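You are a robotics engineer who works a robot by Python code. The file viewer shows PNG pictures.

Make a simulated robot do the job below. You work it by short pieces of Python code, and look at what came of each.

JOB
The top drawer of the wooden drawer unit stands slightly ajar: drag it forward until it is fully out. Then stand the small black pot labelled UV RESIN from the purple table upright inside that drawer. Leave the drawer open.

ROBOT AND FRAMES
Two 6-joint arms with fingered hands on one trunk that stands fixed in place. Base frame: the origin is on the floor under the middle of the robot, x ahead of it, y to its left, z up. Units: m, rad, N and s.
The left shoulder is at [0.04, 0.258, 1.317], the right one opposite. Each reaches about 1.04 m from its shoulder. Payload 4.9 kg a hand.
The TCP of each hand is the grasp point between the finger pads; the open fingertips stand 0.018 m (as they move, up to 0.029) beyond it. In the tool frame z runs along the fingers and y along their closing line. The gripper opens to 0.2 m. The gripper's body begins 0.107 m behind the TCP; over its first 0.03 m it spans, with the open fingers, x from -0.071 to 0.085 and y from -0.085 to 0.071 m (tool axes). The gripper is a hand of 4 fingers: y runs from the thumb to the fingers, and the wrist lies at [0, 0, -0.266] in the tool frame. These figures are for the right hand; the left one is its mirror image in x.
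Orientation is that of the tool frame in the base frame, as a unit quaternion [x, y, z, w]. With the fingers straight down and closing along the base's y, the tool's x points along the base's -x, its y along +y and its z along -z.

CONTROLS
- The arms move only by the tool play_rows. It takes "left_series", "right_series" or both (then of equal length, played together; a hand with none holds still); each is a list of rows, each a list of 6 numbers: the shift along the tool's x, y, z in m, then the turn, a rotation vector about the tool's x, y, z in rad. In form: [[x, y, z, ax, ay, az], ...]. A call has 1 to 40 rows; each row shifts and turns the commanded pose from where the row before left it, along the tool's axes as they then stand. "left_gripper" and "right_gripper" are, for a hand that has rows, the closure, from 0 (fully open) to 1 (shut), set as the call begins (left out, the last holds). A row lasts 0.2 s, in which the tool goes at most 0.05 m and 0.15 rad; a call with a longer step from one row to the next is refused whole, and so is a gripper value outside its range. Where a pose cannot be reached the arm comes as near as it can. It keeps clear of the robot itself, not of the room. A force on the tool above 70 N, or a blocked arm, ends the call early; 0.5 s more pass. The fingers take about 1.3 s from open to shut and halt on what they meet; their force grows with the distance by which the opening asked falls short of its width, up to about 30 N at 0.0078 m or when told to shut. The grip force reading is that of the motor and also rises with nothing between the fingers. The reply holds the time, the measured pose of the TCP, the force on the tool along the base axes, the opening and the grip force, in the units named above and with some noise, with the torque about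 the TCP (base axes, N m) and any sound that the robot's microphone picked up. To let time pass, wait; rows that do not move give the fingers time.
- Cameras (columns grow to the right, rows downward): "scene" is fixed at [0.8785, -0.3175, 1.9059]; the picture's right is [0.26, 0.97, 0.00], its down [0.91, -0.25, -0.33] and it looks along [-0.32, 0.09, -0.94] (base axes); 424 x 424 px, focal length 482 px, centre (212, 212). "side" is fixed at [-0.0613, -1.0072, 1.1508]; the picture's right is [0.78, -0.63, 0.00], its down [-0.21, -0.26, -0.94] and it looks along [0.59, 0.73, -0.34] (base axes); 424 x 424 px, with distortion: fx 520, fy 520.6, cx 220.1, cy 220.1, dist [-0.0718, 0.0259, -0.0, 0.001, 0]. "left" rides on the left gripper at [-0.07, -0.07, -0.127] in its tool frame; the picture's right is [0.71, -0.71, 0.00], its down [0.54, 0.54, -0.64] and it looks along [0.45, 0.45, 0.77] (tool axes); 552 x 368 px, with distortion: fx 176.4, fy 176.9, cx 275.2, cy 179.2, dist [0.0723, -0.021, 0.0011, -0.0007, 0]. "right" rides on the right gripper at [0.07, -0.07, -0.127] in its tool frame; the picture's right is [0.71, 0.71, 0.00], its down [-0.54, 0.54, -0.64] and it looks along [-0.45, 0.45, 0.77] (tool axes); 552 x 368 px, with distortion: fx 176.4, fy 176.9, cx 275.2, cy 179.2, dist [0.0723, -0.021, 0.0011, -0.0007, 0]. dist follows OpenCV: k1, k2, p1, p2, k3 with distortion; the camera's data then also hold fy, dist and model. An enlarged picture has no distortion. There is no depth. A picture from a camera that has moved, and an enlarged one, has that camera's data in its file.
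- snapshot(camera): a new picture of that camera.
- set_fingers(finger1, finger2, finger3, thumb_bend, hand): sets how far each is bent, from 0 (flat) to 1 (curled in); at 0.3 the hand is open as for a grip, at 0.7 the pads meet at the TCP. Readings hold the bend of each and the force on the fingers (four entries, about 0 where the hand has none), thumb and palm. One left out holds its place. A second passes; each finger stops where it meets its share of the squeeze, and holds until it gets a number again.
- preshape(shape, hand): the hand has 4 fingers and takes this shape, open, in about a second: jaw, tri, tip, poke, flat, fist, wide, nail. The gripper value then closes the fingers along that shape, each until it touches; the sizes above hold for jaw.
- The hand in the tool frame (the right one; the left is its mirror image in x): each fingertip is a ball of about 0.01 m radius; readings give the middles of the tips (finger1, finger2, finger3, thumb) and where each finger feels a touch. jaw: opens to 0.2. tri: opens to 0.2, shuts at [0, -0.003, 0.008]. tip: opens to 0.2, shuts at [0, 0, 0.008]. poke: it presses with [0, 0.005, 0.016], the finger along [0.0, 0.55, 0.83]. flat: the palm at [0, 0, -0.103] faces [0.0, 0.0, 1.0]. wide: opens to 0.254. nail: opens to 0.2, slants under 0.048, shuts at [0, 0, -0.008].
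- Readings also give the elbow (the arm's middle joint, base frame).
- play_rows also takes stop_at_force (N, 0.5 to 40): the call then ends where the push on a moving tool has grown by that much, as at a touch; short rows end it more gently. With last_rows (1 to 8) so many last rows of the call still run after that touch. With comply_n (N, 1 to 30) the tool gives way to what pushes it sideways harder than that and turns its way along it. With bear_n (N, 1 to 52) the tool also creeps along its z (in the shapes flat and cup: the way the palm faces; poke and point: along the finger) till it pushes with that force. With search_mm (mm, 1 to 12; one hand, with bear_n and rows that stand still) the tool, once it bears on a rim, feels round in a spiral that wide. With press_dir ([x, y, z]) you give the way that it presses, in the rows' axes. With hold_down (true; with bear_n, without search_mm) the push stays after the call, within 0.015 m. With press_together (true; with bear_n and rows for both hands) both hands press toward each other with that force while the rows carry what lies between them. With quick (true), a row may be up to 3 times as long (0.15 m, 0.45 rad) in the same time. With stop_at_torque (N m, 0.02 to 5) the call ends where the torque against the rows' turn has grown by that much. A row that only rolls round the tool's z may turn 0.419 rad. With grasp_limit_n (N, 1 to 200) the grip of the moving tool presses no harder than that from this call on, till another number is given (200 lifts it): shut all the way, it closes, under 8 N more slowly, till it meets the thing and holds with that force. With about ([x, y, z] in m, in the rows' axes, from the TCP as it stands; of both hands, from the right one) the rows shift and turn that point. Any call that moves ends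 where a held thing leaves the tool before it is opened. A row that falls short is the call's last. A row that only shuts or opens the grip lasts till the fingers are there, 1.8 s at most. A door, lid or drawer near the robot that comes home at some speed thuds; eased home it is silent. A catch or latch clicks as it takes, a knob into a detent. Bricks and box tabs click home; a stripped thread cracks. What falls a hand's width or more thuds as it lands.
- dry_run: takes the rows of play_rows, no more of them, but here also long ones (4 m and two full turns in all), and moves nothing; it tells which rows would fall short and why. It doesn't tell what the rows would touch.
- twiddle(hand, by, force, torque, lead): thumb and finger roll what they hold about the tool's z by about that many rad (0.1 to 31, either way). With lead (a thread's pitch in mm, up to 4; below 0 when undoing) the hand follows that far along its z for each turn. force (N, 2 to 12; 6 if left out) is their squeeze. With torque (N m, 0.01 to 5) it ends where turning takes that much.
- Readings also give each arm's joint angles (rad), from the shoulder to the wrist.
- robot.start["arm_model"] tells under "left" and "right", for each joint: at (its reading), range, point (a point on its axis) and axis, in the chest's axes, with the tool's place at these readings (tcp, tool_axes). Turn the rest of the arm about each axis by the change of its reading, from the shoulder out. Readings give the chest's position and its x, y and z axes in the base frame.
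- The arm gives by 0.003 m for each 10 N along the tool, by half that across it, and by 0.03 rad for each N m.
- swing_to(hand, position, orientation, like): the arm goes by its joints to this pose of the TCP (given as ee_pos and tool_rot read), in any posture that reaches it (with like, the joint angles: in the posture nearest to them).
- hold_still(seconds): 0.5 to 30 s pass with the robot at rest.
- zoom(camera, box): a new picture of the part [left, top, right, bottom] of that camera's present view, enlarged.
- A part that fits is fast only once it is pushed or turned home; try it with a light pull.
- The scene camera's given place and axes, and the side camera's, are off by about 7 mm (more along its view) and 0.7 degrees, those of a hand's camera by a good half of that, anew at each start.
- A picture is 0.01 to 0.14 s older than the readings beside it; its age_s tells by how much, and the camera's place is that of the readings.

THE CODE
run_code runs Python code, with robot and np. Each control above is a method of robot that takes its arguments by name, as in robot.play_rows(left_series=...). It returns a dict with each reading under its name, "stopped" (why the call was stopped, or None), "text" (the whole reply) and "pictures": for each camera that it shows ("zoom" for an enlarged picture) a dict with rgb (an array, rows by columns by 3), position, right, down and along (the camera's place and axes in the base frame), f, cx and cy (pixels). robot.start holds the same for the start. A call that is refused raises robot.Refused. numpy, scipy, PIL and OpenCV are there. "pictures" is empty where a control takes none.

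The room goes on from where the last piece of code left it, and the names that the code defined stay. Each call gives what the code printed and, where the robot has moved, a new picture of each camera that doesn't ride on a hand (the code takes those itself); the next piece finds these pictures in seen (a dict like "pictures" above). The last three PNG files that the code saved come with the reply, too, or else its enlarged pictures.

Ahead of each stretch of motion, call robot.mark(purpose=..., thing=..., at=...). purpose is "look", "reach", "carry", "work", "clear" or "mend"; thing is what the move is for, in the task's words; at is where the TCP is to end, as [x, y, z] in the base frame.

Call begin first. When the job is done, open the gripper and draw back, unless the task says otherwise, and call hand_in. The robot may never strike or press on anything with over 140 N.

Request:
begin()

```text
The code runs in /workdir/runs/start0.
time: 0.0
left_ee_pos: [0.736, 0.0411, 0.9809]
left_tool_rot: [0.219, 0.976, 0.0, 0.0]
left_ft_force: [-0.1, 0.0, -0.3]
left_torque: [0.0, -0.02, 0.02]
left_opening: 0.1998
left_grip_force: 0.0
left_shape: jaw
left_bend: [0.3, 0.3, 0.3, 0.3]
left_finger forces: [0.0, 0.1, 0.0, 0.0, 0.0, 0.0]
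left_fingertips: [[-0.1103, 0.0004, 0.0077], [0.0002, 0.1108, 0.0081], [0.1098, 0.0009, 0.0075], [0.0003, -0.1102, 0.0078]]
left_joint angles: [1.023, -0.332, 0.0, 0.824, 0.716, -2.377, 2.255]
left_elbow: [0.3581, 0.1359, 1.1602]
right_ee_pos: [0.4855, -0.5536, 1.017]
right_tool_rot: [0.22, 0.976, 0.0, 0.0]
right_ft_force: [-0.3, 0.1, 0.1]
right_torque: [0.01, 0.01, 0.01]
right_opening: 0.2
right_grip_force: 0.0
right_shape: jaw
right_bend: [0.3, 0.3, 0.3, 0.3]
right_finger forces: [0.0, 0.0, 0.1, 0.0, 0.1, 0.0]
right_fingertips: [[0.109, -0.0001, 0.0085], [-0.0006, 0.1092, 0.0073], [-0.1087, -0.0007, 0.008], [-0.0002, -0.1102, 0.0076]]
right_joint angles: [-0.37, 1.984, 0.0, 1.778, -1.613, 1.326, 1.854]
right_elbow: [0.1223, -0.6007, 1.4475]
chest position: [0.0002, -0.0001, 1.3174]
chest axes: [[1.0, 0.0, 0.0], [0.0, 1.0, 0.0], [0.0, 0.0, 1.0]]
at 0 s; pictures: scene, side
```

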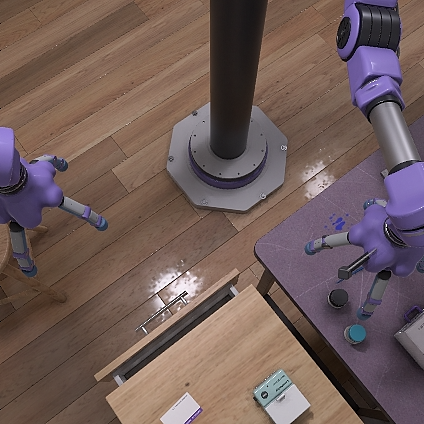

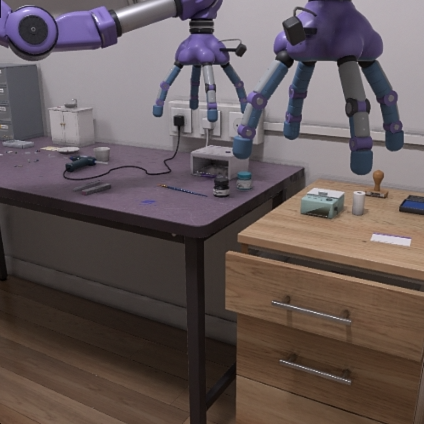

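```python
import numpy as np, cv2, json
from PIL import Image
def save(p,name,s=1):
    im=Image.fromarray(np.asarray(p['rgb']).astype(np.uint8))
    if s!=1: im=im.resize((int(im.width*s),int(im.height*s)),Image.LANCZOS)
    im.save(name)
print(robot.start.keys())
print(json.dumps(robot.start['arm_model'],default=lambda o:np.asarray(o).tolist()))
for k,p in robot.start['pictures'].items():
    print(k,{a:b for a,b in p.items() if a!='rgb'})
L=robot.snapshot(camera='left'); R=robot.snapshot(camera='right')
print(L.keys(), L['text'])
pl=L['pictures']['left']; pr=R['pictures']['right']
print({a:b for a,b in pl.items() if a!='rgb'})
save(pl,'l0.png',2); save(pr,'r0.png',2)
save(robot.start['pictures']['scene'],'s0.png',2.5)
```

```text
dict_keys(['stopped', 'text', 'time', 'left_ee_pos', 'left_tool_rot', 'left_ft_force', 'left_torque', 'left_opening', 'left_grip_force', 'left_shape', 'left_bend', 'left_finger forces', 'left_fingertips', 'left_joint angles', 'left_elbow', 'right_ee_pos', 'right_tool_rot', 'right_ft_force', 'right_torque', 'right_opening', 'right_grip_force', 'right_shape', 'right_bend', 'right_finger forces', 'right_fingertips', 'right_joint angles', 'right_elbow', 'chest position', 'chest axes', 'pictures', 'arm_model'])
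{"left": {"at": [1.02224, -0.33231, 0.0, 0.8238, 0.71506, -2.37714, 2.25497], "range": [[-1.15192, 2.96706], [-0.40143, 2.56563], [0.0, 0.0], [0.03491, 2.51327], [-2.86234, 2.86234], [-2.86234, 2.86234], [-3.00197, 3.00197]], "point": [[0.04, 0.1816, 0.0], [0.04, 0.2581, 0.0], [0.1303, 0.2216, -0.0552], [0.3581, 0.1364, -0.156], [0.4844, 0.1003, -0.1498], [0.7361, 0.0404, -0.071], [0.7361, 0.0404, -0.126]], "axis": [[0.0, -1.0, 0.0], [0.5215, 0.0, 0.8533], [0.0, 0.0, 0.0], [-0.2783, -0.9453, 0.1701], [-0.9307, 0.2216, -0.2911], [-0.7823, -0.3714, 0.5001], [-0.0001, 0.0, 1.0]], "slides": [false, false, false, false, false, false, false], "tcp": [0.7362, 0.0404, -0.3367], "tool_axes": [[-0.9033, 0.429, -0.0001], [0.429, 0.9033, 0.0], [0.0001, 0.0, -1.0]]}, "right": {"at": [-0.37071, 1.98461, 0.0, 1.77901, -1.61356, 1.3261, 1.85319], "range": [[-1.15192, 2.96706], [-0.40143, 2.56563], [0.0, 0.0], [0.03491, 2.51327], [-2.86234, 2.86234], [-2.86234, 2.86234], [-3.00197, 3.00197]], "point": [[0.04, -0.1817, 0.0], [0.04, -0.2581, 0.0], [0.0563, -0.3606, 0.042], [0.1249, -0.5998, 0.128], [0.2482, -0.605, 0.0826], [0.4867, -0.5538, -0.0343], [0.4867, -0.5538, -0.0893]], "axis": [[0.0, -1.0, 0.0], [-0.9321, 0.0, 0.3622], [0.0, 0.0, 0.0], [0.3316, 0.4022, 0.8534], [0.8818, 0.1893, -0.4319], [0.1387, 0.8548, -0.5001], [0.0, 0.0001, -1.0]], "slides": [false, false, false, false, false, false, false], "tcp": [0.4867, -0.5538, -0.3], "tool_axes": [[-0.9033, 0.429, 0.0001], [0.429, 0.9033, 0.0001], [0.0, 0.0001, -1.0]]}}
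scene {'position': array([ 0.8785, -0.3175,  1.9059]), 'right': array([0.2612, 0.9653, 0.    ]), 'down': array([ 0.9116, -0.2466, -0.329 ]), 'along': array([-0.3176,  0.0859, -0.9443]), 'f': 481.8, 'cx': 212.0, 'cy': 212.0, 'age_s': 0.088}
right {'position': array([ 0.3955, -0.5859,  1.145 ]), 'right': array([-3.363e-01,  9.418e-01,  2.000e-04]), 'down': array([0.7208, 0.2572, 0.6436]), 'along': array([ 0.6061,  0.2166, -0.7653]), 'f': 176.4, 'cx': 275.2, 'cy': 179.2, 'fy': 176.9, 'dist': array([ 0.0723, -0.021 ,  0.0011, -0.0007,  0.    ]), 'model': 'radial', 'age_s': 0.044}
left {'position': array([ 0.7683, -0.0528,  1.1072]), 'right': array([-0.942 , -0.3356,  0.001 ]), 'down': array([-0.2565,  0.722 ,  0.6426]), 'along': array([-0.2164,  0.6051, -0.7662]), 'f': 176.4, 'cx': 275.2, 'cy': 179.2, 'fy': 176.9, 'dist': array([ 0.0723, -0.021 ,  0.0011, -0.0007,  0.    ]), 'model': 'radial', 'age_s': 0.044}
side {'position': array([-0.0613, -1.0072,  1.1508]), 'right': array([ 0.7779, -0.6284,  0.    ]), 'down': array([-0.2112, -0.2615, -0.9418]), 'along': array([ 0.5919,  0.7326, -0.3361]), 'f': 520.0, 'cx': 220.1, 'cy': 220.1, 'fy': 520.6, 'dist': array([-0.0718,  0.0259, -0.    ,  0.001 ,  0.    ]), 'model': 'radial', 'age_s': 0.062}
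dict_keys(['stopped', 'text', 'taken', 'pictures']) taken
{'position': array([ 0.7683, -0.0528,  1.1072]), 'right': array([-0.942 , -0.3356,  0.001 ]), 'down': array([-0.2565,  0.722 ,  0.6426]), 'along': array([-0.2164,  0.6051, -0.7662]), 'f': 176.4, 'cx': 275.2, 'cy': 179.2, 'fy': 176.9, 'dist': array([ 0.0723, -0.021 ,  0.0011, -0.0007,  0.    ]), 'model': 'radial', 'age_s': 0.044}
at 0 s; pictures: l0.png, r0.png, s0.png
```

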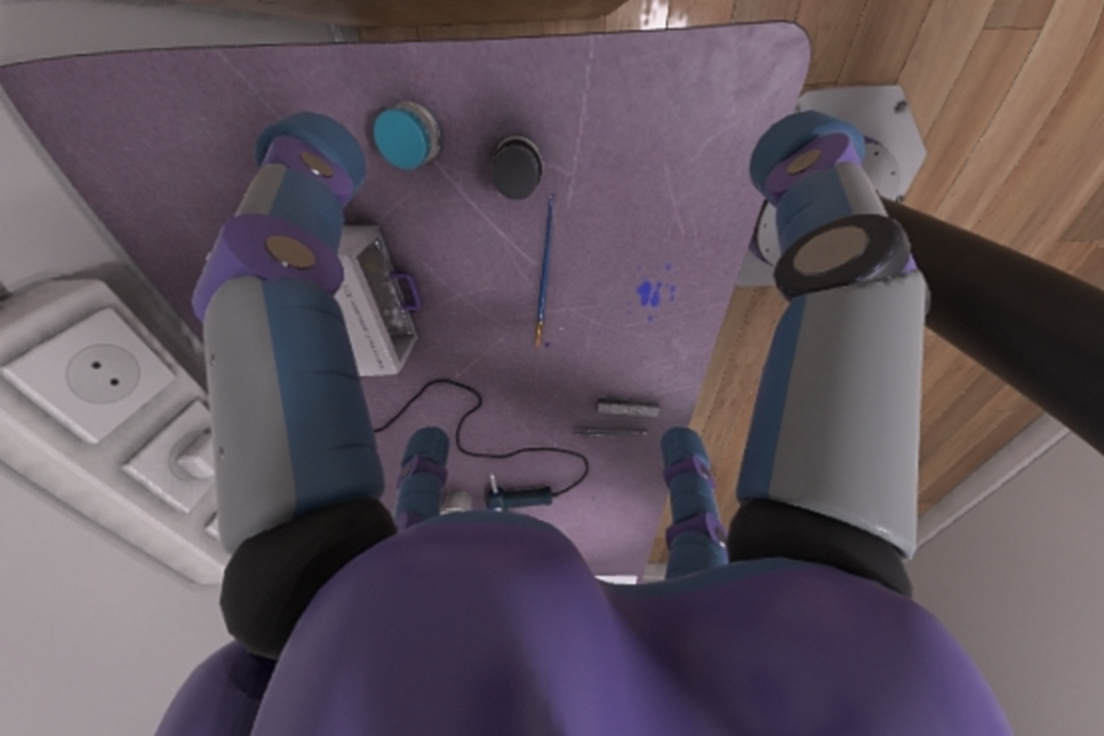

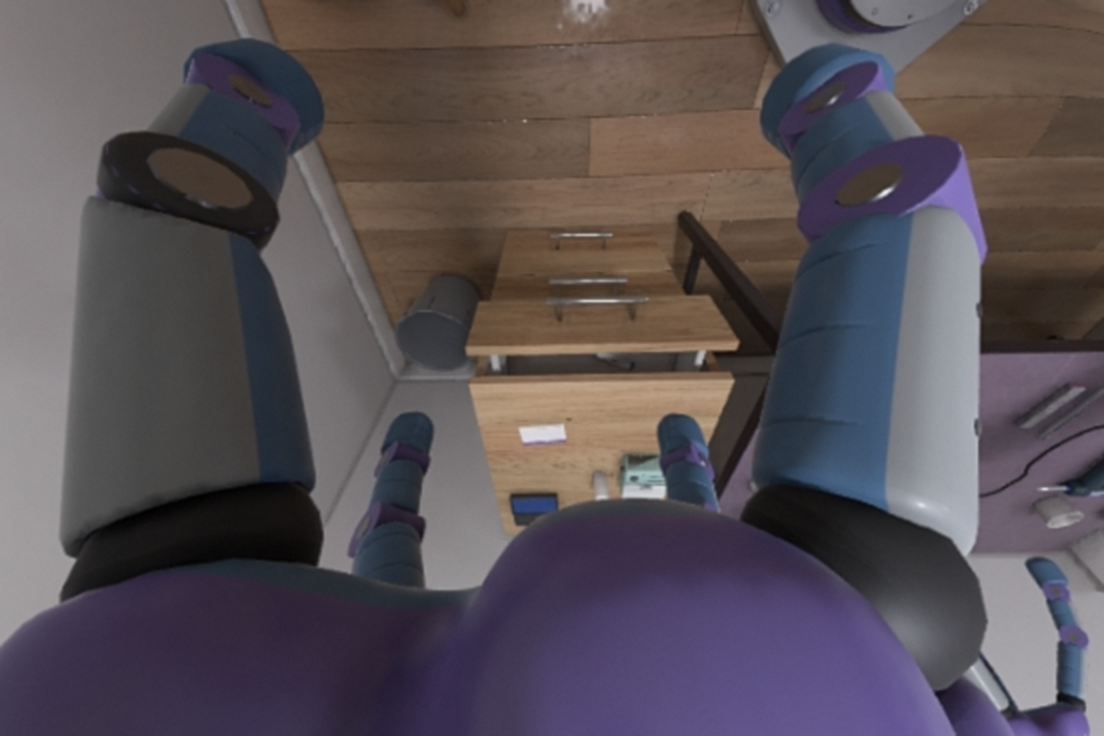

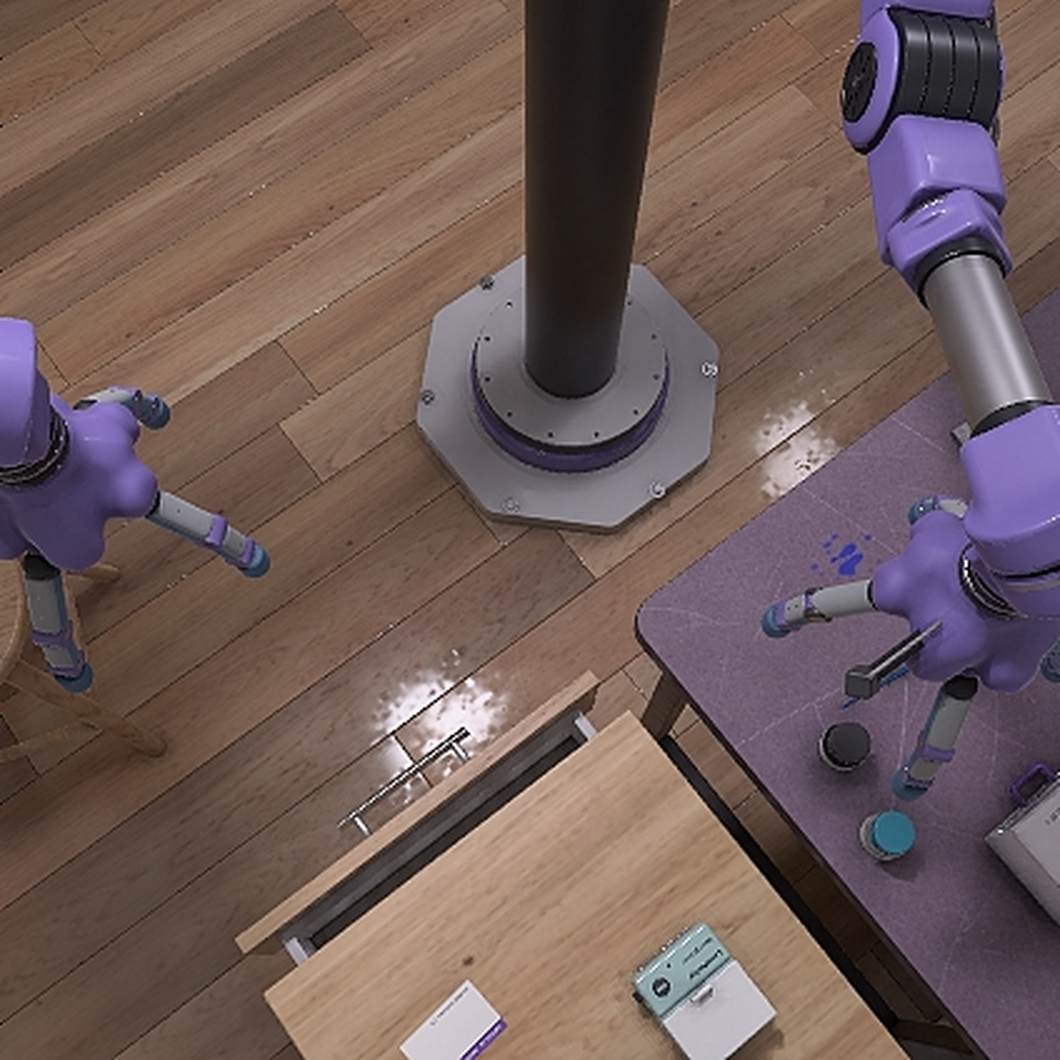

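```python
z1=robot.zoom(camera='side',box=[200,155,270,225])['pictures']['zoom']
print({a:b for a,b in z1.items() if a!='rgb'}, z1['rgb'].shape)
z2=robot.zoom(camera='side',box=[215,215,424,424])['pictures']['zoom']
z3=robot.zoom(camera='scene',box=[85,255,255,424])['pictures']['zoom']
save(z1,'z1.png',2); save(z2,'z2.png',2); save(z3,'z3.png',2)
```

```text
{'position': array([-0.0613, -1.0072,  1.1508]), 'right': array([ 0.7779, -0.6284,  0.    ]), 'down': array([-0.2112, -0.2615, -0.9418]), 'along': array([ 0.5919,  0.7326, -0.3361]), 'f': 3145.5, 'cx': 121.8, 'cy': 394.2, 'age_s': 0.062} (424, 424, 3)
at 0 s; pictures: z1.png, z2.png, z3.png
```

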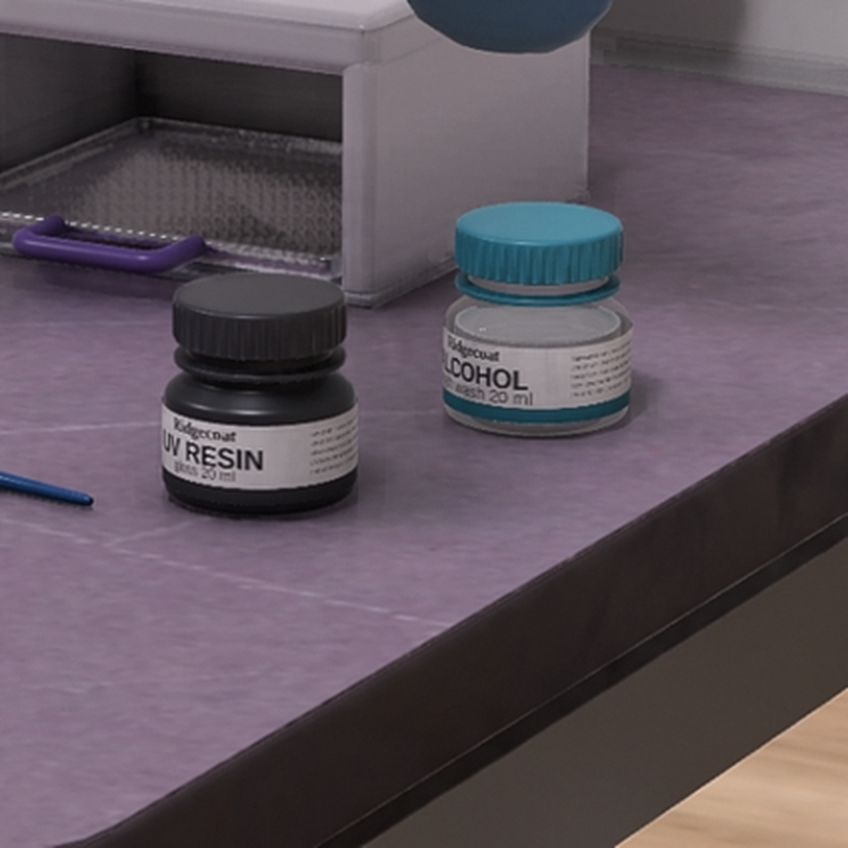

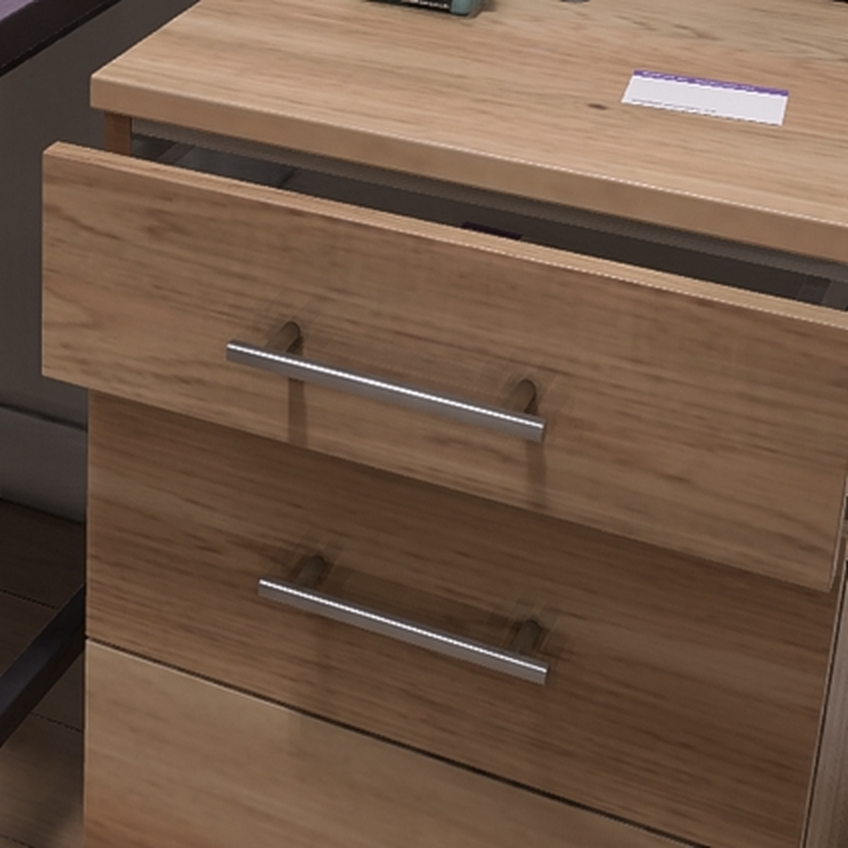

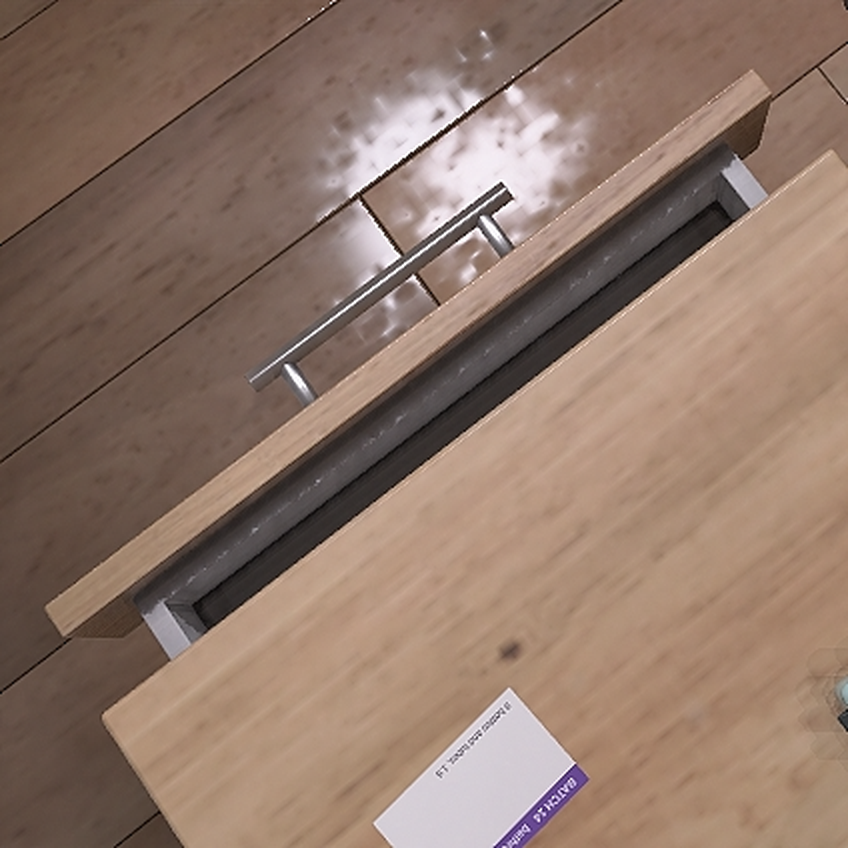

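```python
z4=robot.zoom(camera='right',box=[225,90,385,250])['pictures']['zoom']
z5=robot.zoom(camera='left',box=[180,20,310,150])['pictures']['zoom']
z6=robot.zoom(camera='scene',box=[305,270,385,350])['pictures']['zoom']
for z in (z2,z3,z4,z5,z6): print({a:b for a,b in z.items() if a!='rgb'}, z['rgb'].shape)
save(z4,'z4.png',2); save(z5,'z5.png',2); save(z6,'z6.png',2)
```

```text
{'position': array([-0.0613, -1.0072,  1.1508]), 'right': array([ 0.7779, -0.6284,  0.    ]), 'down': array([-0.2112, -0.2615, -0.9418]), 'along': array([ 0.5919,  0.7326, -0.3361]), 'f': 1035.1, 'cx': 10.3, 'cy': 10.3, 'age_s': 0.062} (424, 424, 3)
{'position': array([ 0.8785, -0.3175,  1.9059]), 'right': array([0.2612, 0.9653, 0.    ]), 'down': array([ 0.9116, -0.2466, -0.329 ]), 'along': array([-0.3176,  0.0859, -0.9443]), 'f': 1201.8, 'cx': 316.8, 'cy': -104.8, 'age_s': 0.088} (424, 424, 3)
{'position': array([ 0.3955, -0.5859,  1.145 ]), 'right': array([-3.363e-01,  9.418e-01,  2.000e-04]), 'down': array([0.7208, 0.2572, 0.6436]), 'along': array([ 0.6061,  0.2166, -0.7653]), 'f': 417.9, 'cx': 207.8, 'cy': 207.2, 'age_s': 0.044} (372, 552, 3)
{'position': array([ 0.7683, -0.0528,  1.1072]), 'right': array([-0.942 , -0.3356,  0.001 ]), 'down': array([-0.2565,  0.722 ,  0.6426]), 'along': array([-0.2164,  0.6051, -0.7662]), 'f': 529.8, 'cx': 363.9, 'cy': 458.0, 'age_s': 0.044} (372, 552, 3)
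{'position': array([ 0.8785, -0.3175,  1.9059]), 'right': array([0.2612, 0.9653, 0.    ]), 'down': array([ 0.9116, -0.2466, -0.329 ]), 'along': array([-0.3176,  0.0859, -0.9443]), 'f': 2553.7, 'cx': -492.9, 'cy': -307.4, 'age_s': 0.088} (424, 424, 3)
at 0 s; pictures: z4.png, z5.png, z6.png
```

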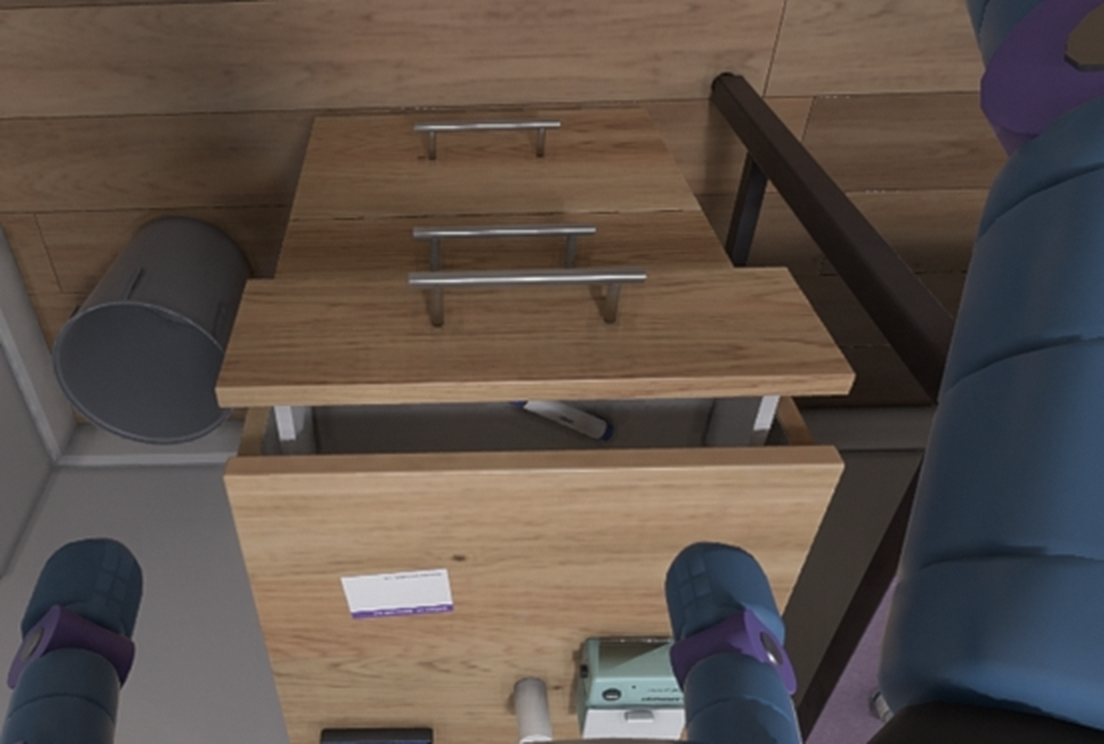

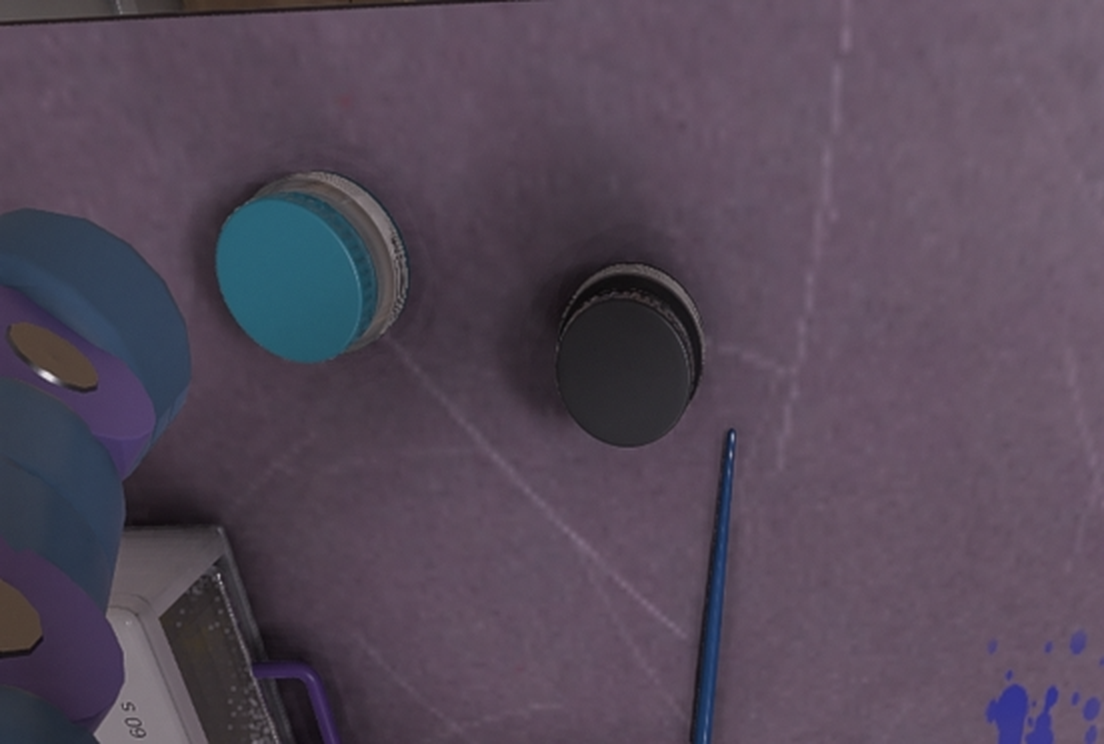

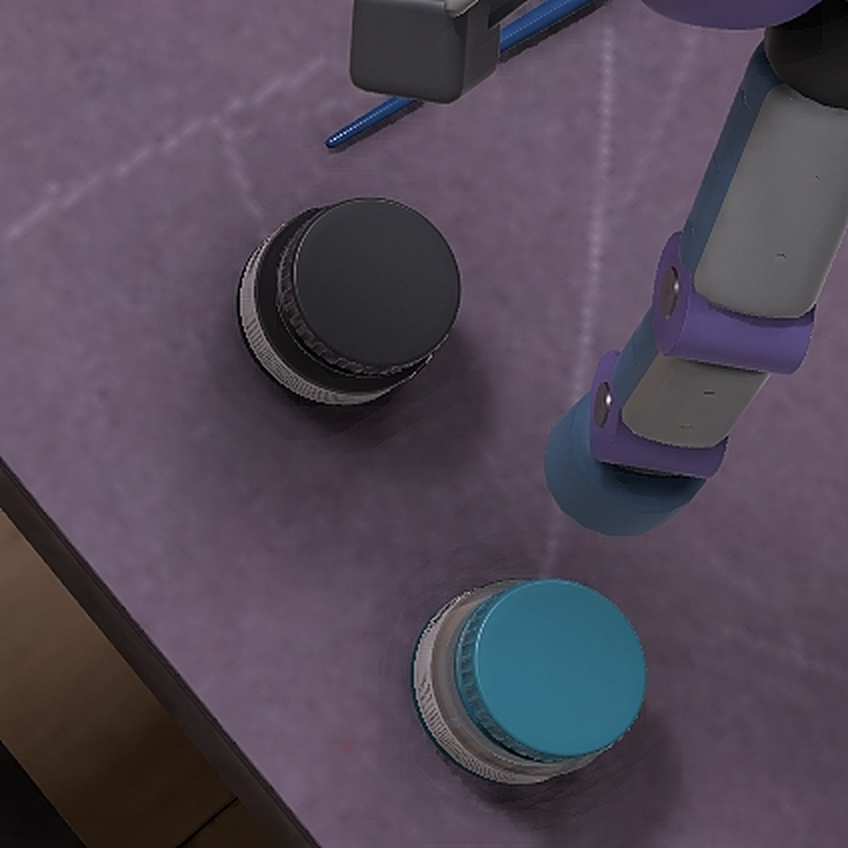

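```python
from scipy.spatial.transform import Rotation as Rot
def ray(p,u,v,s=1):
    u=(u+0.5)/s-0.5; v=(v+0.5)/s-0.5
    if 'dist' in p:
        K=np.array([[p['f'],0,p['cx']],[0,p.get('fy',p['f']),p['cy']],[0,0,1]])
        x,y=cv2.undistortPoints(np.array([[[u,v]]],float),K,np.array(p['dist'],float))[0,0]
    else:
        x=(u-p['cx'])/p['f']; y=(v-p['cy'])/p['f']
    d=x*np.array(p['right'])+y*np.array(p['down'])+np.array(p['along'])
    return np.array(p['position']),d/np.linalg.norm(d)
def tri(rs):
    A=np.zeros((3,3));b=np.zeros(3)
    for o,d in rs:
        M=np.eye(3)-np.outer(d,d);A+=M;b+=M@o
    X=np.linalg.solve(A,b)
    return X,[round(float(np.linalg.norm(np.cross(X-o,d))),4) for o,d in rs]
def onz(r,z):
    o,d=r; return o+d*(z-o[2])/d[2]
def proj(p,X,s=1):
    q=np.array(X)-np.array(p['position'])
    c=np.array([q@p['right'],q@p['down'],q@p['along']])
    if 'dist' in p:
        K=np.array([[p['f'],0,p['cx']],[0,p.get('fy',p['f']),p['cy']],[0,0,1]])
        uv=cv2.projectPoints(c[None],np.zeros(3),np.zeros(3),K,np.array(p['dist'],float))[0][0,0]
    else: uv=np.array([p['f']*c[0]/c[2]+p['cx'],p['f']*c[1]/c[2]+p['cy']])
    return (uv+0.5)*s-0.5
np.set_printoptions(precision=4,suppress=True)
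pts={
'barL':[(z2,229,351),(z3,506,190),(z4,646,277)],
'barR':[(z2,543,431),(z3,252,384),(z4,410,279)],
'frontTopL':[(z2,44,151),(z3,753,70),(z4,854,375)],
'frontTopR':[(z3,45,608),(z4,216,388)],
'topL':[(z2,92,76),(z3,833,151),(z4,843,464)],
'topR':[(z3,102,715),(z4,225,475)],
'postL':[(z2,292,332),(z4,610,316)],
'postR':[(z2,527,390),(z4,437,319)],
'frontBotL':[(z2,42,375),(z4,787,267)],
'frontBotR':[(z2,831,590),(z4,247,280)],
'knot':[(z2,598,106),(z3,510,651),(z4,459,558)],
'potTop':[(z1,260,292),(z5,624,372),(z6,377,283)],
'tealTop':[(z1,540,221),(z5,289,278),(z6,560,668)],
'brush':[(z1,92,500),(z5,732,431),(z6,329,144)],
}
P={}
for k,v in pts.items():
    X,e=tri([ray(p,u,w,2) for p,u,w in v]);P[k]=X;print(k,X,e)
```

```text
barL [ 0.6399 -0.3216  0.6144] [0.0052, 0.0071, 0.0037]
barR [ 0.7033 -0.4782  0.612 ] [0.007, 0.006, 0.0072]
frontTopL [ 0.6263 -0.1834  0.687 ] [0.0052, 0.0065, 0.0029]
frontTopR [ 0.7951 -0.5941  0.6706] [0.0023, 0.0023]
topL [ 0.6824 -0.1593  0.7115] [0.0051, 0.0055, 0.0024]
topR [ 0.8509 -0.5711  0.6983] [0.0026, 0.0026]
postL [ 0.6685 -0.335   0.6249] [0.0011, 0.0011]
postR [ 0.7118 -0.4554  0.6281] [0.0011, 0.0011]
frontBotL [ 0.6167 -0.1886  0.5531] [0.0008, 0.0008]
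frontBotR [ 0.7699 -0.5961  0.5611] [0.0003, 0.0003]
knot [ 0.8704 -0.376   0.7121] [0.0056, 0.0026, 0.0053]
potTop [0.7753 0.0208 0.7916] [0.0016, 0.0057, 0.007]
tealTop [0.8632 0.0295 0.7907] [0.0018, 0.0054, 0.0059]
brush [0.7388 0.0349 0.7485] [0.0008, 0.0067, 0.0075]
at 0 s; pictures: none, as the robot has not moved
```

```python
S=robot.start
def pose(r,h): return np.array(r[h+'_ee_pos']),Rot.from_quat(r[h+'_tool_rot'])
def tips(r,h):
    p,R=pose(r,h); return p+R.apply(np.array(r[h+'_fingertips']))
TL,TR=tips(S,'left'),tips(S,'right')
print(TL,TR)
def overlay(p,Xs,name,s=2,rad=None):
    im=cv2.resize(np.ascontiguousarray(p['rgb']).astype(np.uint8),None,fx=s,fy=s,interpolation=cv2.INTER_CUBIC)
    for X in Xs:
        u=proj(p,X,s)
        if not np.all(np.abs(u)<1e4): continue
        cv2.drawMarker(im,(int(round(u[0])),int(round(u[1]))),(255,255,0),cv2.MARKER_CROSS,10,1)
        if rad:
            d=(np.array(X)-p['position'])@p['along']
            cv2.circle(im,(int(round(u[0])),int(round(u[1]))),int(abs(rad*p['f']*s/d)),(255,0,0),1)
    if name: Image.fromarray(im).save(name)
    return im
za=robot.zoom(camera='side',box=[140,0,424,200])['pictures']['zoom']
zb=robot.zoom(camera='scene',box=[0,150,140,290])['pictures']['zoom']
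zc=robot.zoom(camera='scene',box=[290,190,424,330])['pictures']['zoom']
overlay(za,list(TL)+list(TR),'a.png',2.5,0.01)
overlay(zb,list(TR),'b.png',2,0.01)
overlay(zc,list(TL),'c.png',2,0.01)
for z in (za,zb,zc):
    print([proj(z,X,2.5 if z is za else 2).round(1).tolist() for X in list(TL)+list(TR)])
```

```text
[[ 0.8359 -0.0057  0.9732]
 [ 0.7832  0.1414  0.9728]
 [ 0.6371  0.0888  0.9734]
 [ 0.6886 -0.0584  0.9731]] [[ 0.387  -0.5069  1.0085]
 [ 0.5329 -0.4552  1.0097]
 [ 0.5834 -0.6009  1.009 ]
 [ 0.4384 -0.6532  1.0094]]
[[397.1, 417.4], [210.3, 403.2], [81.4, 427.4], [278.1, 446.1], [394.8, 569.7], [571.9, 501.4], [943.4, 540.8], [824.0, 620.8]]
[[2203.3, 981.7], [2567.9, 704.3], [2253.1, 336.5], [1892.1, 587.9], [364.6, 62.4], [594.7, 418.6], [167.9, 681.7], [-53.5, 304.6]]
[[482.9, 739.3], [847.5, 461.9], [532.7, 94.1], [171.7, 345.5], [-1355.8, -180.0], [-1125.7, 176.2], [-1552.5, 439.3], [-1773.9, 62.2]]
at 0 s; pictures: a.png, b.png, c.png
```

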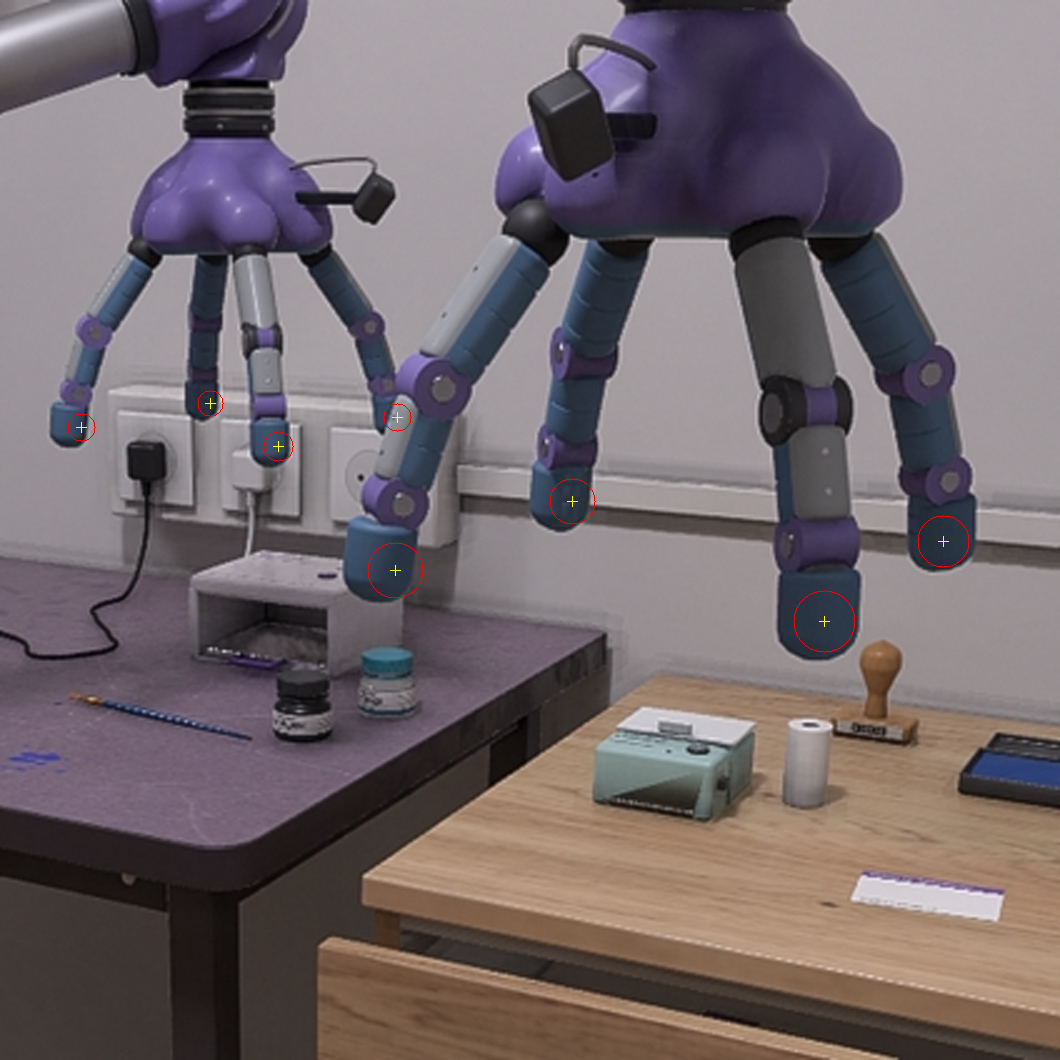

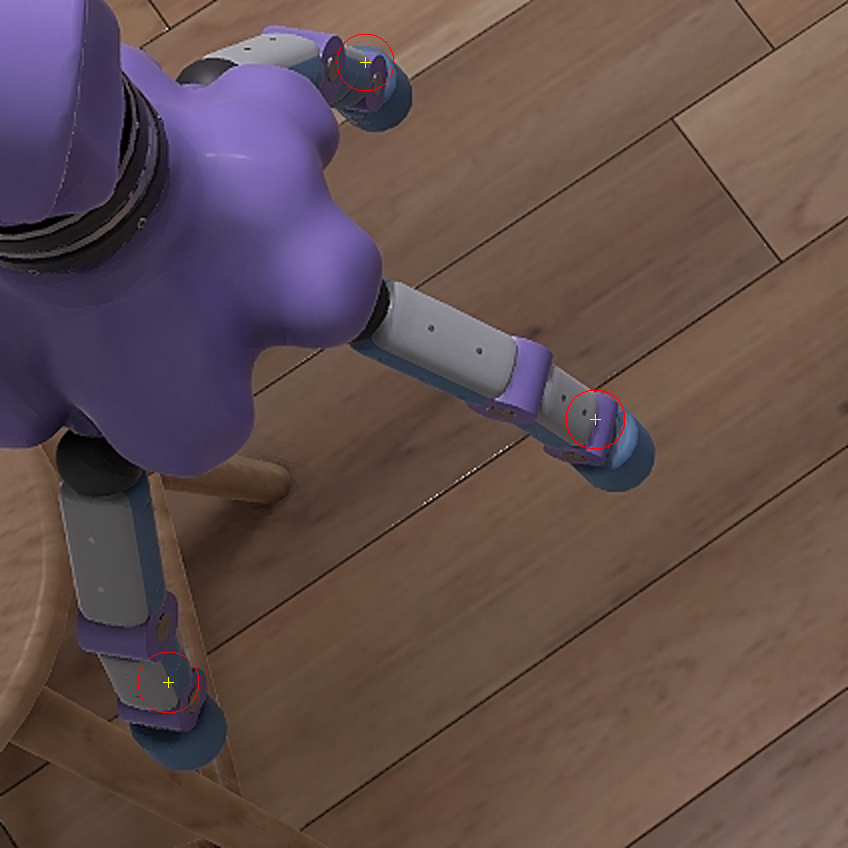

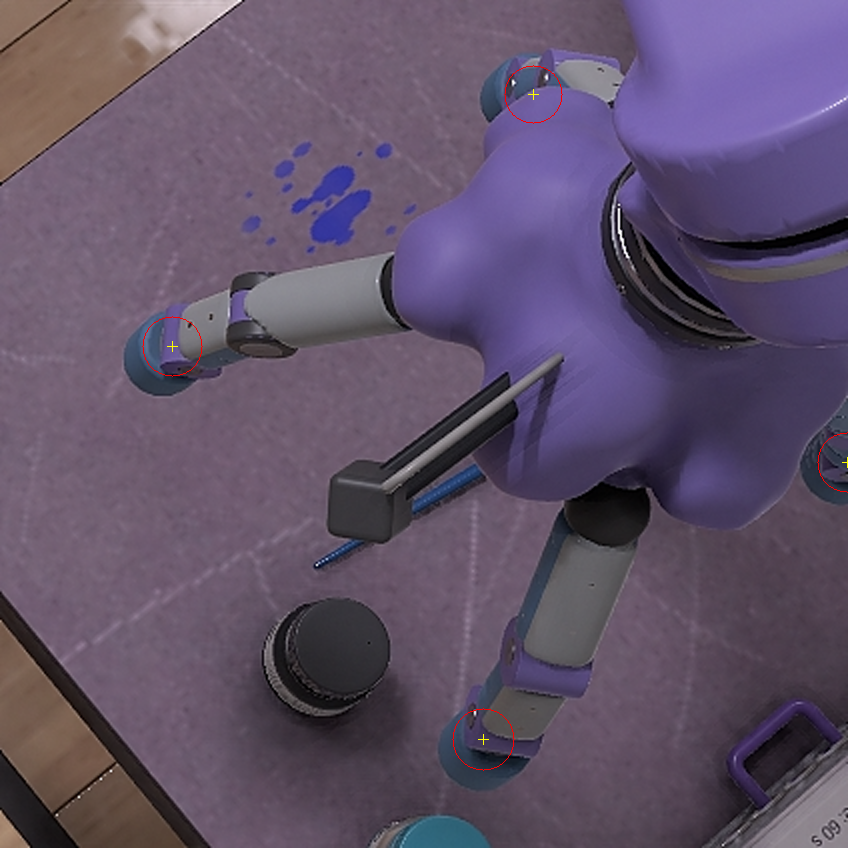

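```python
from scipy.optimize import least_squares
camof={id(z1):'side',id(z2):'side',id(za):'side',id(z3):'scene',id(z6):'scene',id(zb):'scene',id(zc):'scene',id(z4):'right',id(z5):'left'}
cams=['scene','side','left','right']
def corr(p,c):
    # c: 6 numbers in the camera's own axes (shift, turn)
    B=np.array([p['right'],p['down'],p['along']]).T
    B2=B@Rot.from_rotvec(c[3:]).as_matrix()
    q=dict(p); q['position']=np.array(p['position'])+B@c[:3]; q['right'],q['down'],q['along']=B2.T
    return q
tipobs=[(za,2.5,'left',1,203,402),(za,2.5,'left',2,68,428),(za,2.5,'left',3,270,448),
(za,2.5,'right',0,380,567),(za,2.5,'right',1,560,501),(za,2.5,'right',2,942,538),(za,2.5,'right',3,819,619),
(zb,2,'right',0,375,95),(zb,2,'right',1,616,454),(zb,2,'right',2,188,731),
(zc,2,'left',3,162,358),(zc,2,'left',0,477,752),(zc,2,'left',1,838,466)]
names=list(pts)
def res(x):
    C={c:x[6*i:6*i+6] for i,c in enumerate(cams)}
    dr,dz=x[24:26]; X={k:x[26+3*i:29+3*i] for i,k in enumerate(names)}
    r=[]
    for k in names:
        for p,u,v in pts[k]:
            r+=list((proj(corr(p,C[camof[id(p)]]),X[k],2)-[u,v])/2.0)
    for p,s,h,i,u,v in tipobs:
        t=np.array(S[h+'_fingertips'][i]); t=np.array([np.round(t[0]/0.11)*(0.11+dr),np.round(t[1]/0.11)*(0.11+dr),0.008+dz])
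        pp,R=pose(S,h)
        r+=list((proj(corr(p,C[camof[id(p)]]),pp+R.apply(t),s)-[u,v])/3.5)
    for c in cams:
        k=1 if c in('scene','side') else 0.55
        r+=list(C[c][:3]/(k*np.array([0.005,0.005,0.009])))+list(C[c][3:]/(k*0.009))
    r+=[(dr-0.003)/0.002,dz/0.003]
    for a,b in(('barL','barR'),('frontTopL','frontTopR'),('topL','topR'),('postL','postR'),('frontBotL','frontBotR'),('barL','postL'),('topL','knot'),('potTop','tealTop')):
        r.append((X[a][2]-X[b][2])/0.001)
    r+=list((X['frontTopL'][:2]-X['frontBotL'][:2])/0.001)+list((X['frontTopR'][:2]-X['frontBotR'][:2])/0.001)
    return np.array(r)
x0=np.concatenate([np.zeros(26)]+[P[k] for k in names])
sol=least_squares(res,x0,x_scale=0.01)
print(sol.cost,np.abs(sol.fun).max())
CC={c:sol.x[6*i:6*i+6] for i,c in enumerate(cams)}
print(CC,sol.x[24:26])
cov=np.linalg.inv(sol.jac.T@sol.jac); sd=np.sqrt(np.diag(cov))
Q={k:sol.x[26+3*i:29+3*i] for i,k in enumerate(names)}
for i,k in enumerate(names): print(k,Q[k],sd[26+3*i:29+3*i])
for a,b in(('barL','barR'),('frontTopL','frontTopR'),('topL','topR')):
    d=Q[a]-Q[b]; print(a,np.linalg.norm(d),np.degrees(np.arctan2(d[1],d[0]))-90)
```

```text
15.61616477783898 1.5878080104755588
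{'scene': array([-0.0039,  0.0011, -0.0133,  0.01  ,  0.0038,  0.0143]), 'side': array([-0.0005,  0.0009, -0.0029,  0.0001,  0.0033,  0.0046]), 'left': array([-0.0031, -0.0033, -0.0064,  0.0065, -0.0019, -0.0034]), 'right': array([ 0.0008,  0.0009,  0.0033, -0.0034,  0.0016, -0.004 ])} [0.0024 0.0002]
barL [ 0.635  -0.3245  0.6189] [0.0013 0.0012 0.0027]
barR [ 0.6966 -0.4808  0.6187] [0.0014 0.0012 0.0027]
frontTopL [ 0.623  -0.1853  0.6902] [0.0012 0.0012 0.0026]
frontTopR [ 0.7831 -0.5925  0.6901] [0.0014 0.0013 0.0027]
topL [ 0.6794 -0.1617  0.715 ] [0.0012 0.0012 0.0025]
topR [ 0.839  -0.5705  0.7149] [0.0013 0.0012 0.0026]
postL [ 0.6751 -0.331   0.6189] [0.0019 0.0018 0.0028]
postR [ 0.7217 -0.4509  0.619 ] [0.0021 0.0016 0.0029]
frontBotL [ 0.6224 -0.1849  0.5484] [0.0014 0.0015 0.003 ]
frontBotR [ 0.7831 -0.5928  0.5485] [0.0016 0.0014 0.003 ]
knot [ 0.8645 -0.3797  0.7155] [0.0013 0.001  0.0026]
potTop [0.7776 0.0181 0.792 ] [0.0009 0.001  0.0024]
tealTop [0.8659 0.026  0.7918] [0.001  0.0011 0.0025]
brush [0.7408 0.0324 0.7487] [0.0009 0.0011 0.0025]
barL 0.16802579478133148 21.515793518378217
frontTopL 0.4375410250748197 21.45449833557062
topL 0.4387320461951271 21.319729567316827
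at 0 s; pictures: none, as the robot has not moved
```

```python
AM=S['arm_model']; CH=np.array(S['chest position'])
def fk(h,q,full=False):
    m=AM[h]; R=np.eye(3); t=np.zeros(3); ptsj=[]
    for i in range(7):
        a=np.array(m['axis'][i]); p=np.array(m['point'][i])
        ptsj.append(R@p+t+CH)
        if np.linalg.norm(a)<0.5: continue
        Ri=Rot.from_rotvec(a/np.linalg.norm(a)*(q[i]-m['at'][i])).as_matrix()
        t=t+R@(p-Ri@p); R=R@Ri
    out=(R@np.array(m['tcp'])+t+CH, Rot.from_matrix(R@np.array(m['tool_axes']).T))
    return out+(np.array(ptsj),) if full else out
idx=[0,1,3,4,5,6]
def ik(h,p,R,q0):
    rg=np.array(AM[h]['range'])[idx]
    def f(x):
        q=np.zeros(7);q[idx]=x; a,B=fk(h,q)
        return np.concatenate([a-p,0.3*(B*R.inv()).as_rotvec()])
    s=least_squares(f,np.clip(np.array(q0)[idx],rg[:,0]+1e-4,rg[:,1]-1e-4),bounds=(rg[:,0],rg[:,1]))
    q=np.zeros(7);q[idx]=s.x; return q,np.linalg.norm(s.fun)
yaw=np.radians(21.45); n=np.array([np.cos(yaw),np.sin(yaw),0]); tl=np.array([-np.sin(yaw),np.cos(yaw),0]); up=np.array([0,0,1.])
def ori(head,tilt,roll=0):
    # fingers tilted by 'tilt' from straight down toward 'head'; right camera on the near side at roll 0
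    h=np.array([np.cos(head),np.sin(head),0]); z=h*np.sin(tilt)-up*np.cos(tilt); w=h*np.cos(tilt)+up*np.sin(tilt); s=np.cross(w,z)
    # w = (-x+y)/sqrt2 , s = (x+y)/sqrt2
    s=np.array([-np.sin(head),np.cos(head),0])
    x=(s-w)/2**.5; y=(s+w)/2**.5
    M=np.array([x,y,z]).T; assert np.linalg.det(M)>0.99
    return Rot.from_matrix(M)*Rot.from_rotvec([0,0,roll])
print(ori(yaw,0).as_quat())
bar=(Q['barL']+Q['barR'])/2
q=np.array(S['right_joint angles'])
for tilt in (55,60,65):
    R=ori(yaw,np.radians(tilt)); qq=q
    for d in (0.08,0,0.1,0.2,0.3,0.4,0.45):
        qq,e=ik('right',bar-n*d,R,qq); print(tilt,d,qq.round(2),round(e,4),fk('right',qq,True)[2][3])
pot=Q['potTop'].copy()
for tilt in (15,18,21,25):
    R=ori(yaw,np.radians(tilt)); qq=q
    for dz in (0.1,0.05,-0.005):
        qq,e=ik('right',pot+up*dz-R.apply([0,0,0.012]),R,qq); print(tilt,dz,qq.round(2),round(e,4),fk('right',qq,True)[2][3])
sc=corr(S['pictures']['scene'],CC['scene']); sd_=corr(S['pictures']['side'],CC['side'])
print('stool feet',onz(ray(sc,64,298),0),onz(ray(sc,46,230),0),'seat edge',onz(ray(sc,10,240),0.45),onz(ray(sc,10,240),0.6))
print('table corner',onz(ray(sc,255,247),0.745),onz(ray(sc,385,424),0.745))
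```

```text
[0.2041 0.979  0.     0.    ]
55 0.08 [-0.04  0.44  0.    1.08 -1.63  0.62  0.71] 0.0 [ 0.0611 -0.4182  0.9793]
55 0 [ 0.18  0.35  0.    0.87 -1.76  0.64  0.71] 0.0 [ 0.1359 -0.3862  0.9786]
55 0.1 [-0.09  0.47  0.    1.11 -1.58  0.61  0.7 ] 0.0 [ 0.0444 -0.4264  0.9827]
55 0.2 [-0.32  0.59  0.    1.24 -1.24  0.56  0.51] 0.0 [-0.0275 -0.4664  1.0134]
55 0.3 [-0.54  0.7   0.    1.29 -0.8   0.58  0.17] 0.0 [-0.079  -0.4998  1.057 ]
55 0.4 [-0.73  0.78  0.    1.26 -0.46  0.7  -0.17] 0.0 [-0.1119 -0.5208  1.0977]
55 0.45 [-0.8   0.8   0.    1.22 -0.37  0.8  -0.29] 0.0 [-0.1235 -0.5258  1.1126]
60 0.08 [-0.03  0.43  0.    1.01 -1.38  0.64  0.44] 0.0 [ 0.0643 -0.415   0.978 ]
60 0 [ 0.19  0.35  0.    0.8  -1.5   0.65  0.44] 0.0 [ 0.1399 -0.3847  0.9792]
60 0.1 [-0.08  0.46  0.    1.04 -1.33  0.63  0.43] 0.0 [ 0.0477 -0.4226  0.9809]
60 0.2 [-0.31  0.57  0.    1.17 -1.02  0.63  0.25] 0.0 [-0.0236 -0.4595  1.0079]
60 0.3 [-0.51  0.67  0.    1.21 -0.69  0.69 -0.03] 0.0 [-0.0749 -0.4896  1.0462]
60 0.4 [-0.68  0.73  0.    1.17 -0.46  0.85 -0.28] 0.0 [-0.1083 -0.5081  1.0811]
60 0.45 [-0.74  0.75  0.    1.12 -0.41  0.95 -0.38] 0.0 [-0.1198 -0.5122  1.0933]
65 0.08 [-0.    0.42  0.    0.92 -1.16  0.7   0.18] 0.0 [ 0.0721 -0.4105  0.9766]
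65 0 [ 0.22  0.34  0.    0.69 -1.27  0.72  0.16] 0.0 [ 0.1503 -0.382   0.9814]
65 0.1 [-0.05  0.44  0.    0.95 -1.12  0.71  0.17] 0.0 [ 0.0553 -0.4176  0.9787]
65 0.2 [-0.28  0.54  0.    1.08 -0.88  0.73  0.02] 0.0 [-0.0159 -0.4515  1.0014]
65 0.3 [-0.47  0.63  0.    1.11 -0.63  0.83 -0.19] 0.0 [-0.0671 -0.4787  1.0342]
65 0.4 [-0.62  0.69  0.    1.06 -0.49  1.   -0.38] 0.0 [-0.1002 -0.4951  1.0635]
65 0.45 [-0.67  0.7   0.    1.   -0.46  1.11 -0.47] 0.0 [-0.1109 -0.4987  1.0731]
15 0.1 [-0.79  2.57  0.    2.05 -1.32 -0.4   3.  ] 0.3697 [ 0.2863 -0.4615  1.5135]
15 0.05 [-0.88  2.57  0.    2.01 -1.32 -0.44  3.  ] 0.3799 [ 0.3014 -0.4615  1.4929]
15 -0.005 [-0.96  2.57  0.    1.97 -1.31 -0.49  3.  ] 0.3936 [ 0.3158 -0.4615  1.4694]
18 0.1 [-0.8   2.57  0.    2.05 -1.31 -0.43  3.  ] 0.3636 [ 0.2877 -0.4615  1.5118]
18 0.05 [-0.88  2.57  0.    2.   -1.31 -0.47  3.  ] 0.3742 [ 0.3027 -0.4615  1.4909]
18 -0.005 [-0.97  2.57  0.    1.96 -1.28 -0.51  2.97] 0.3883 [ 0.3169 -0.4615  1.4673]
21 0.1 [-0.81  2.57  0.    2.04 -1.3  -0.46  3.  ] 0.3578 [ 0.2891 -0.4615  1.51  ]
21 0.05 [-0.89  2.57  0.    2.   -1.27 -0.5   2.97] 0.3687 [ 0.3041 -0.4615  1.4889]
21 -0.005 [-0.98  2.57  0.    1.97 -1.23 -0.54  2.93] 0.3831 [ 0.3181 -0.4615  1.4651]
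25 0.1 [-0.82  2.57  0.    2.04 -1.24 -0.5   2.95] 0.3506 [ 0.2912 -0.4615  1.5073]
25 0.05 [-0.9   2.57  0.    2.01 -1.2  -0.54  2.9 ] 0.3619 [ 0.306  -0.4615  1.4859]
25 -0.005 [-0.99  2.57  0.    1.97 -1.17 -0.59  2.87] 0.3768 [ 0.3197 -0.4615  1.462 ]
stool feet [ 0.4059 -0.8008  0.    ] [ 0.1044 -0.8234  0.    ] seat edge [ 0.2886 -0.8212  0.45  ] [ 0.3493 -0.7703  0.6   ]
table corner [ 0.5968 -0.1295  0.745 ] [1.0669 0.025  0.745 ]
at 0 s; pictures: none, as the robot has not moved
```

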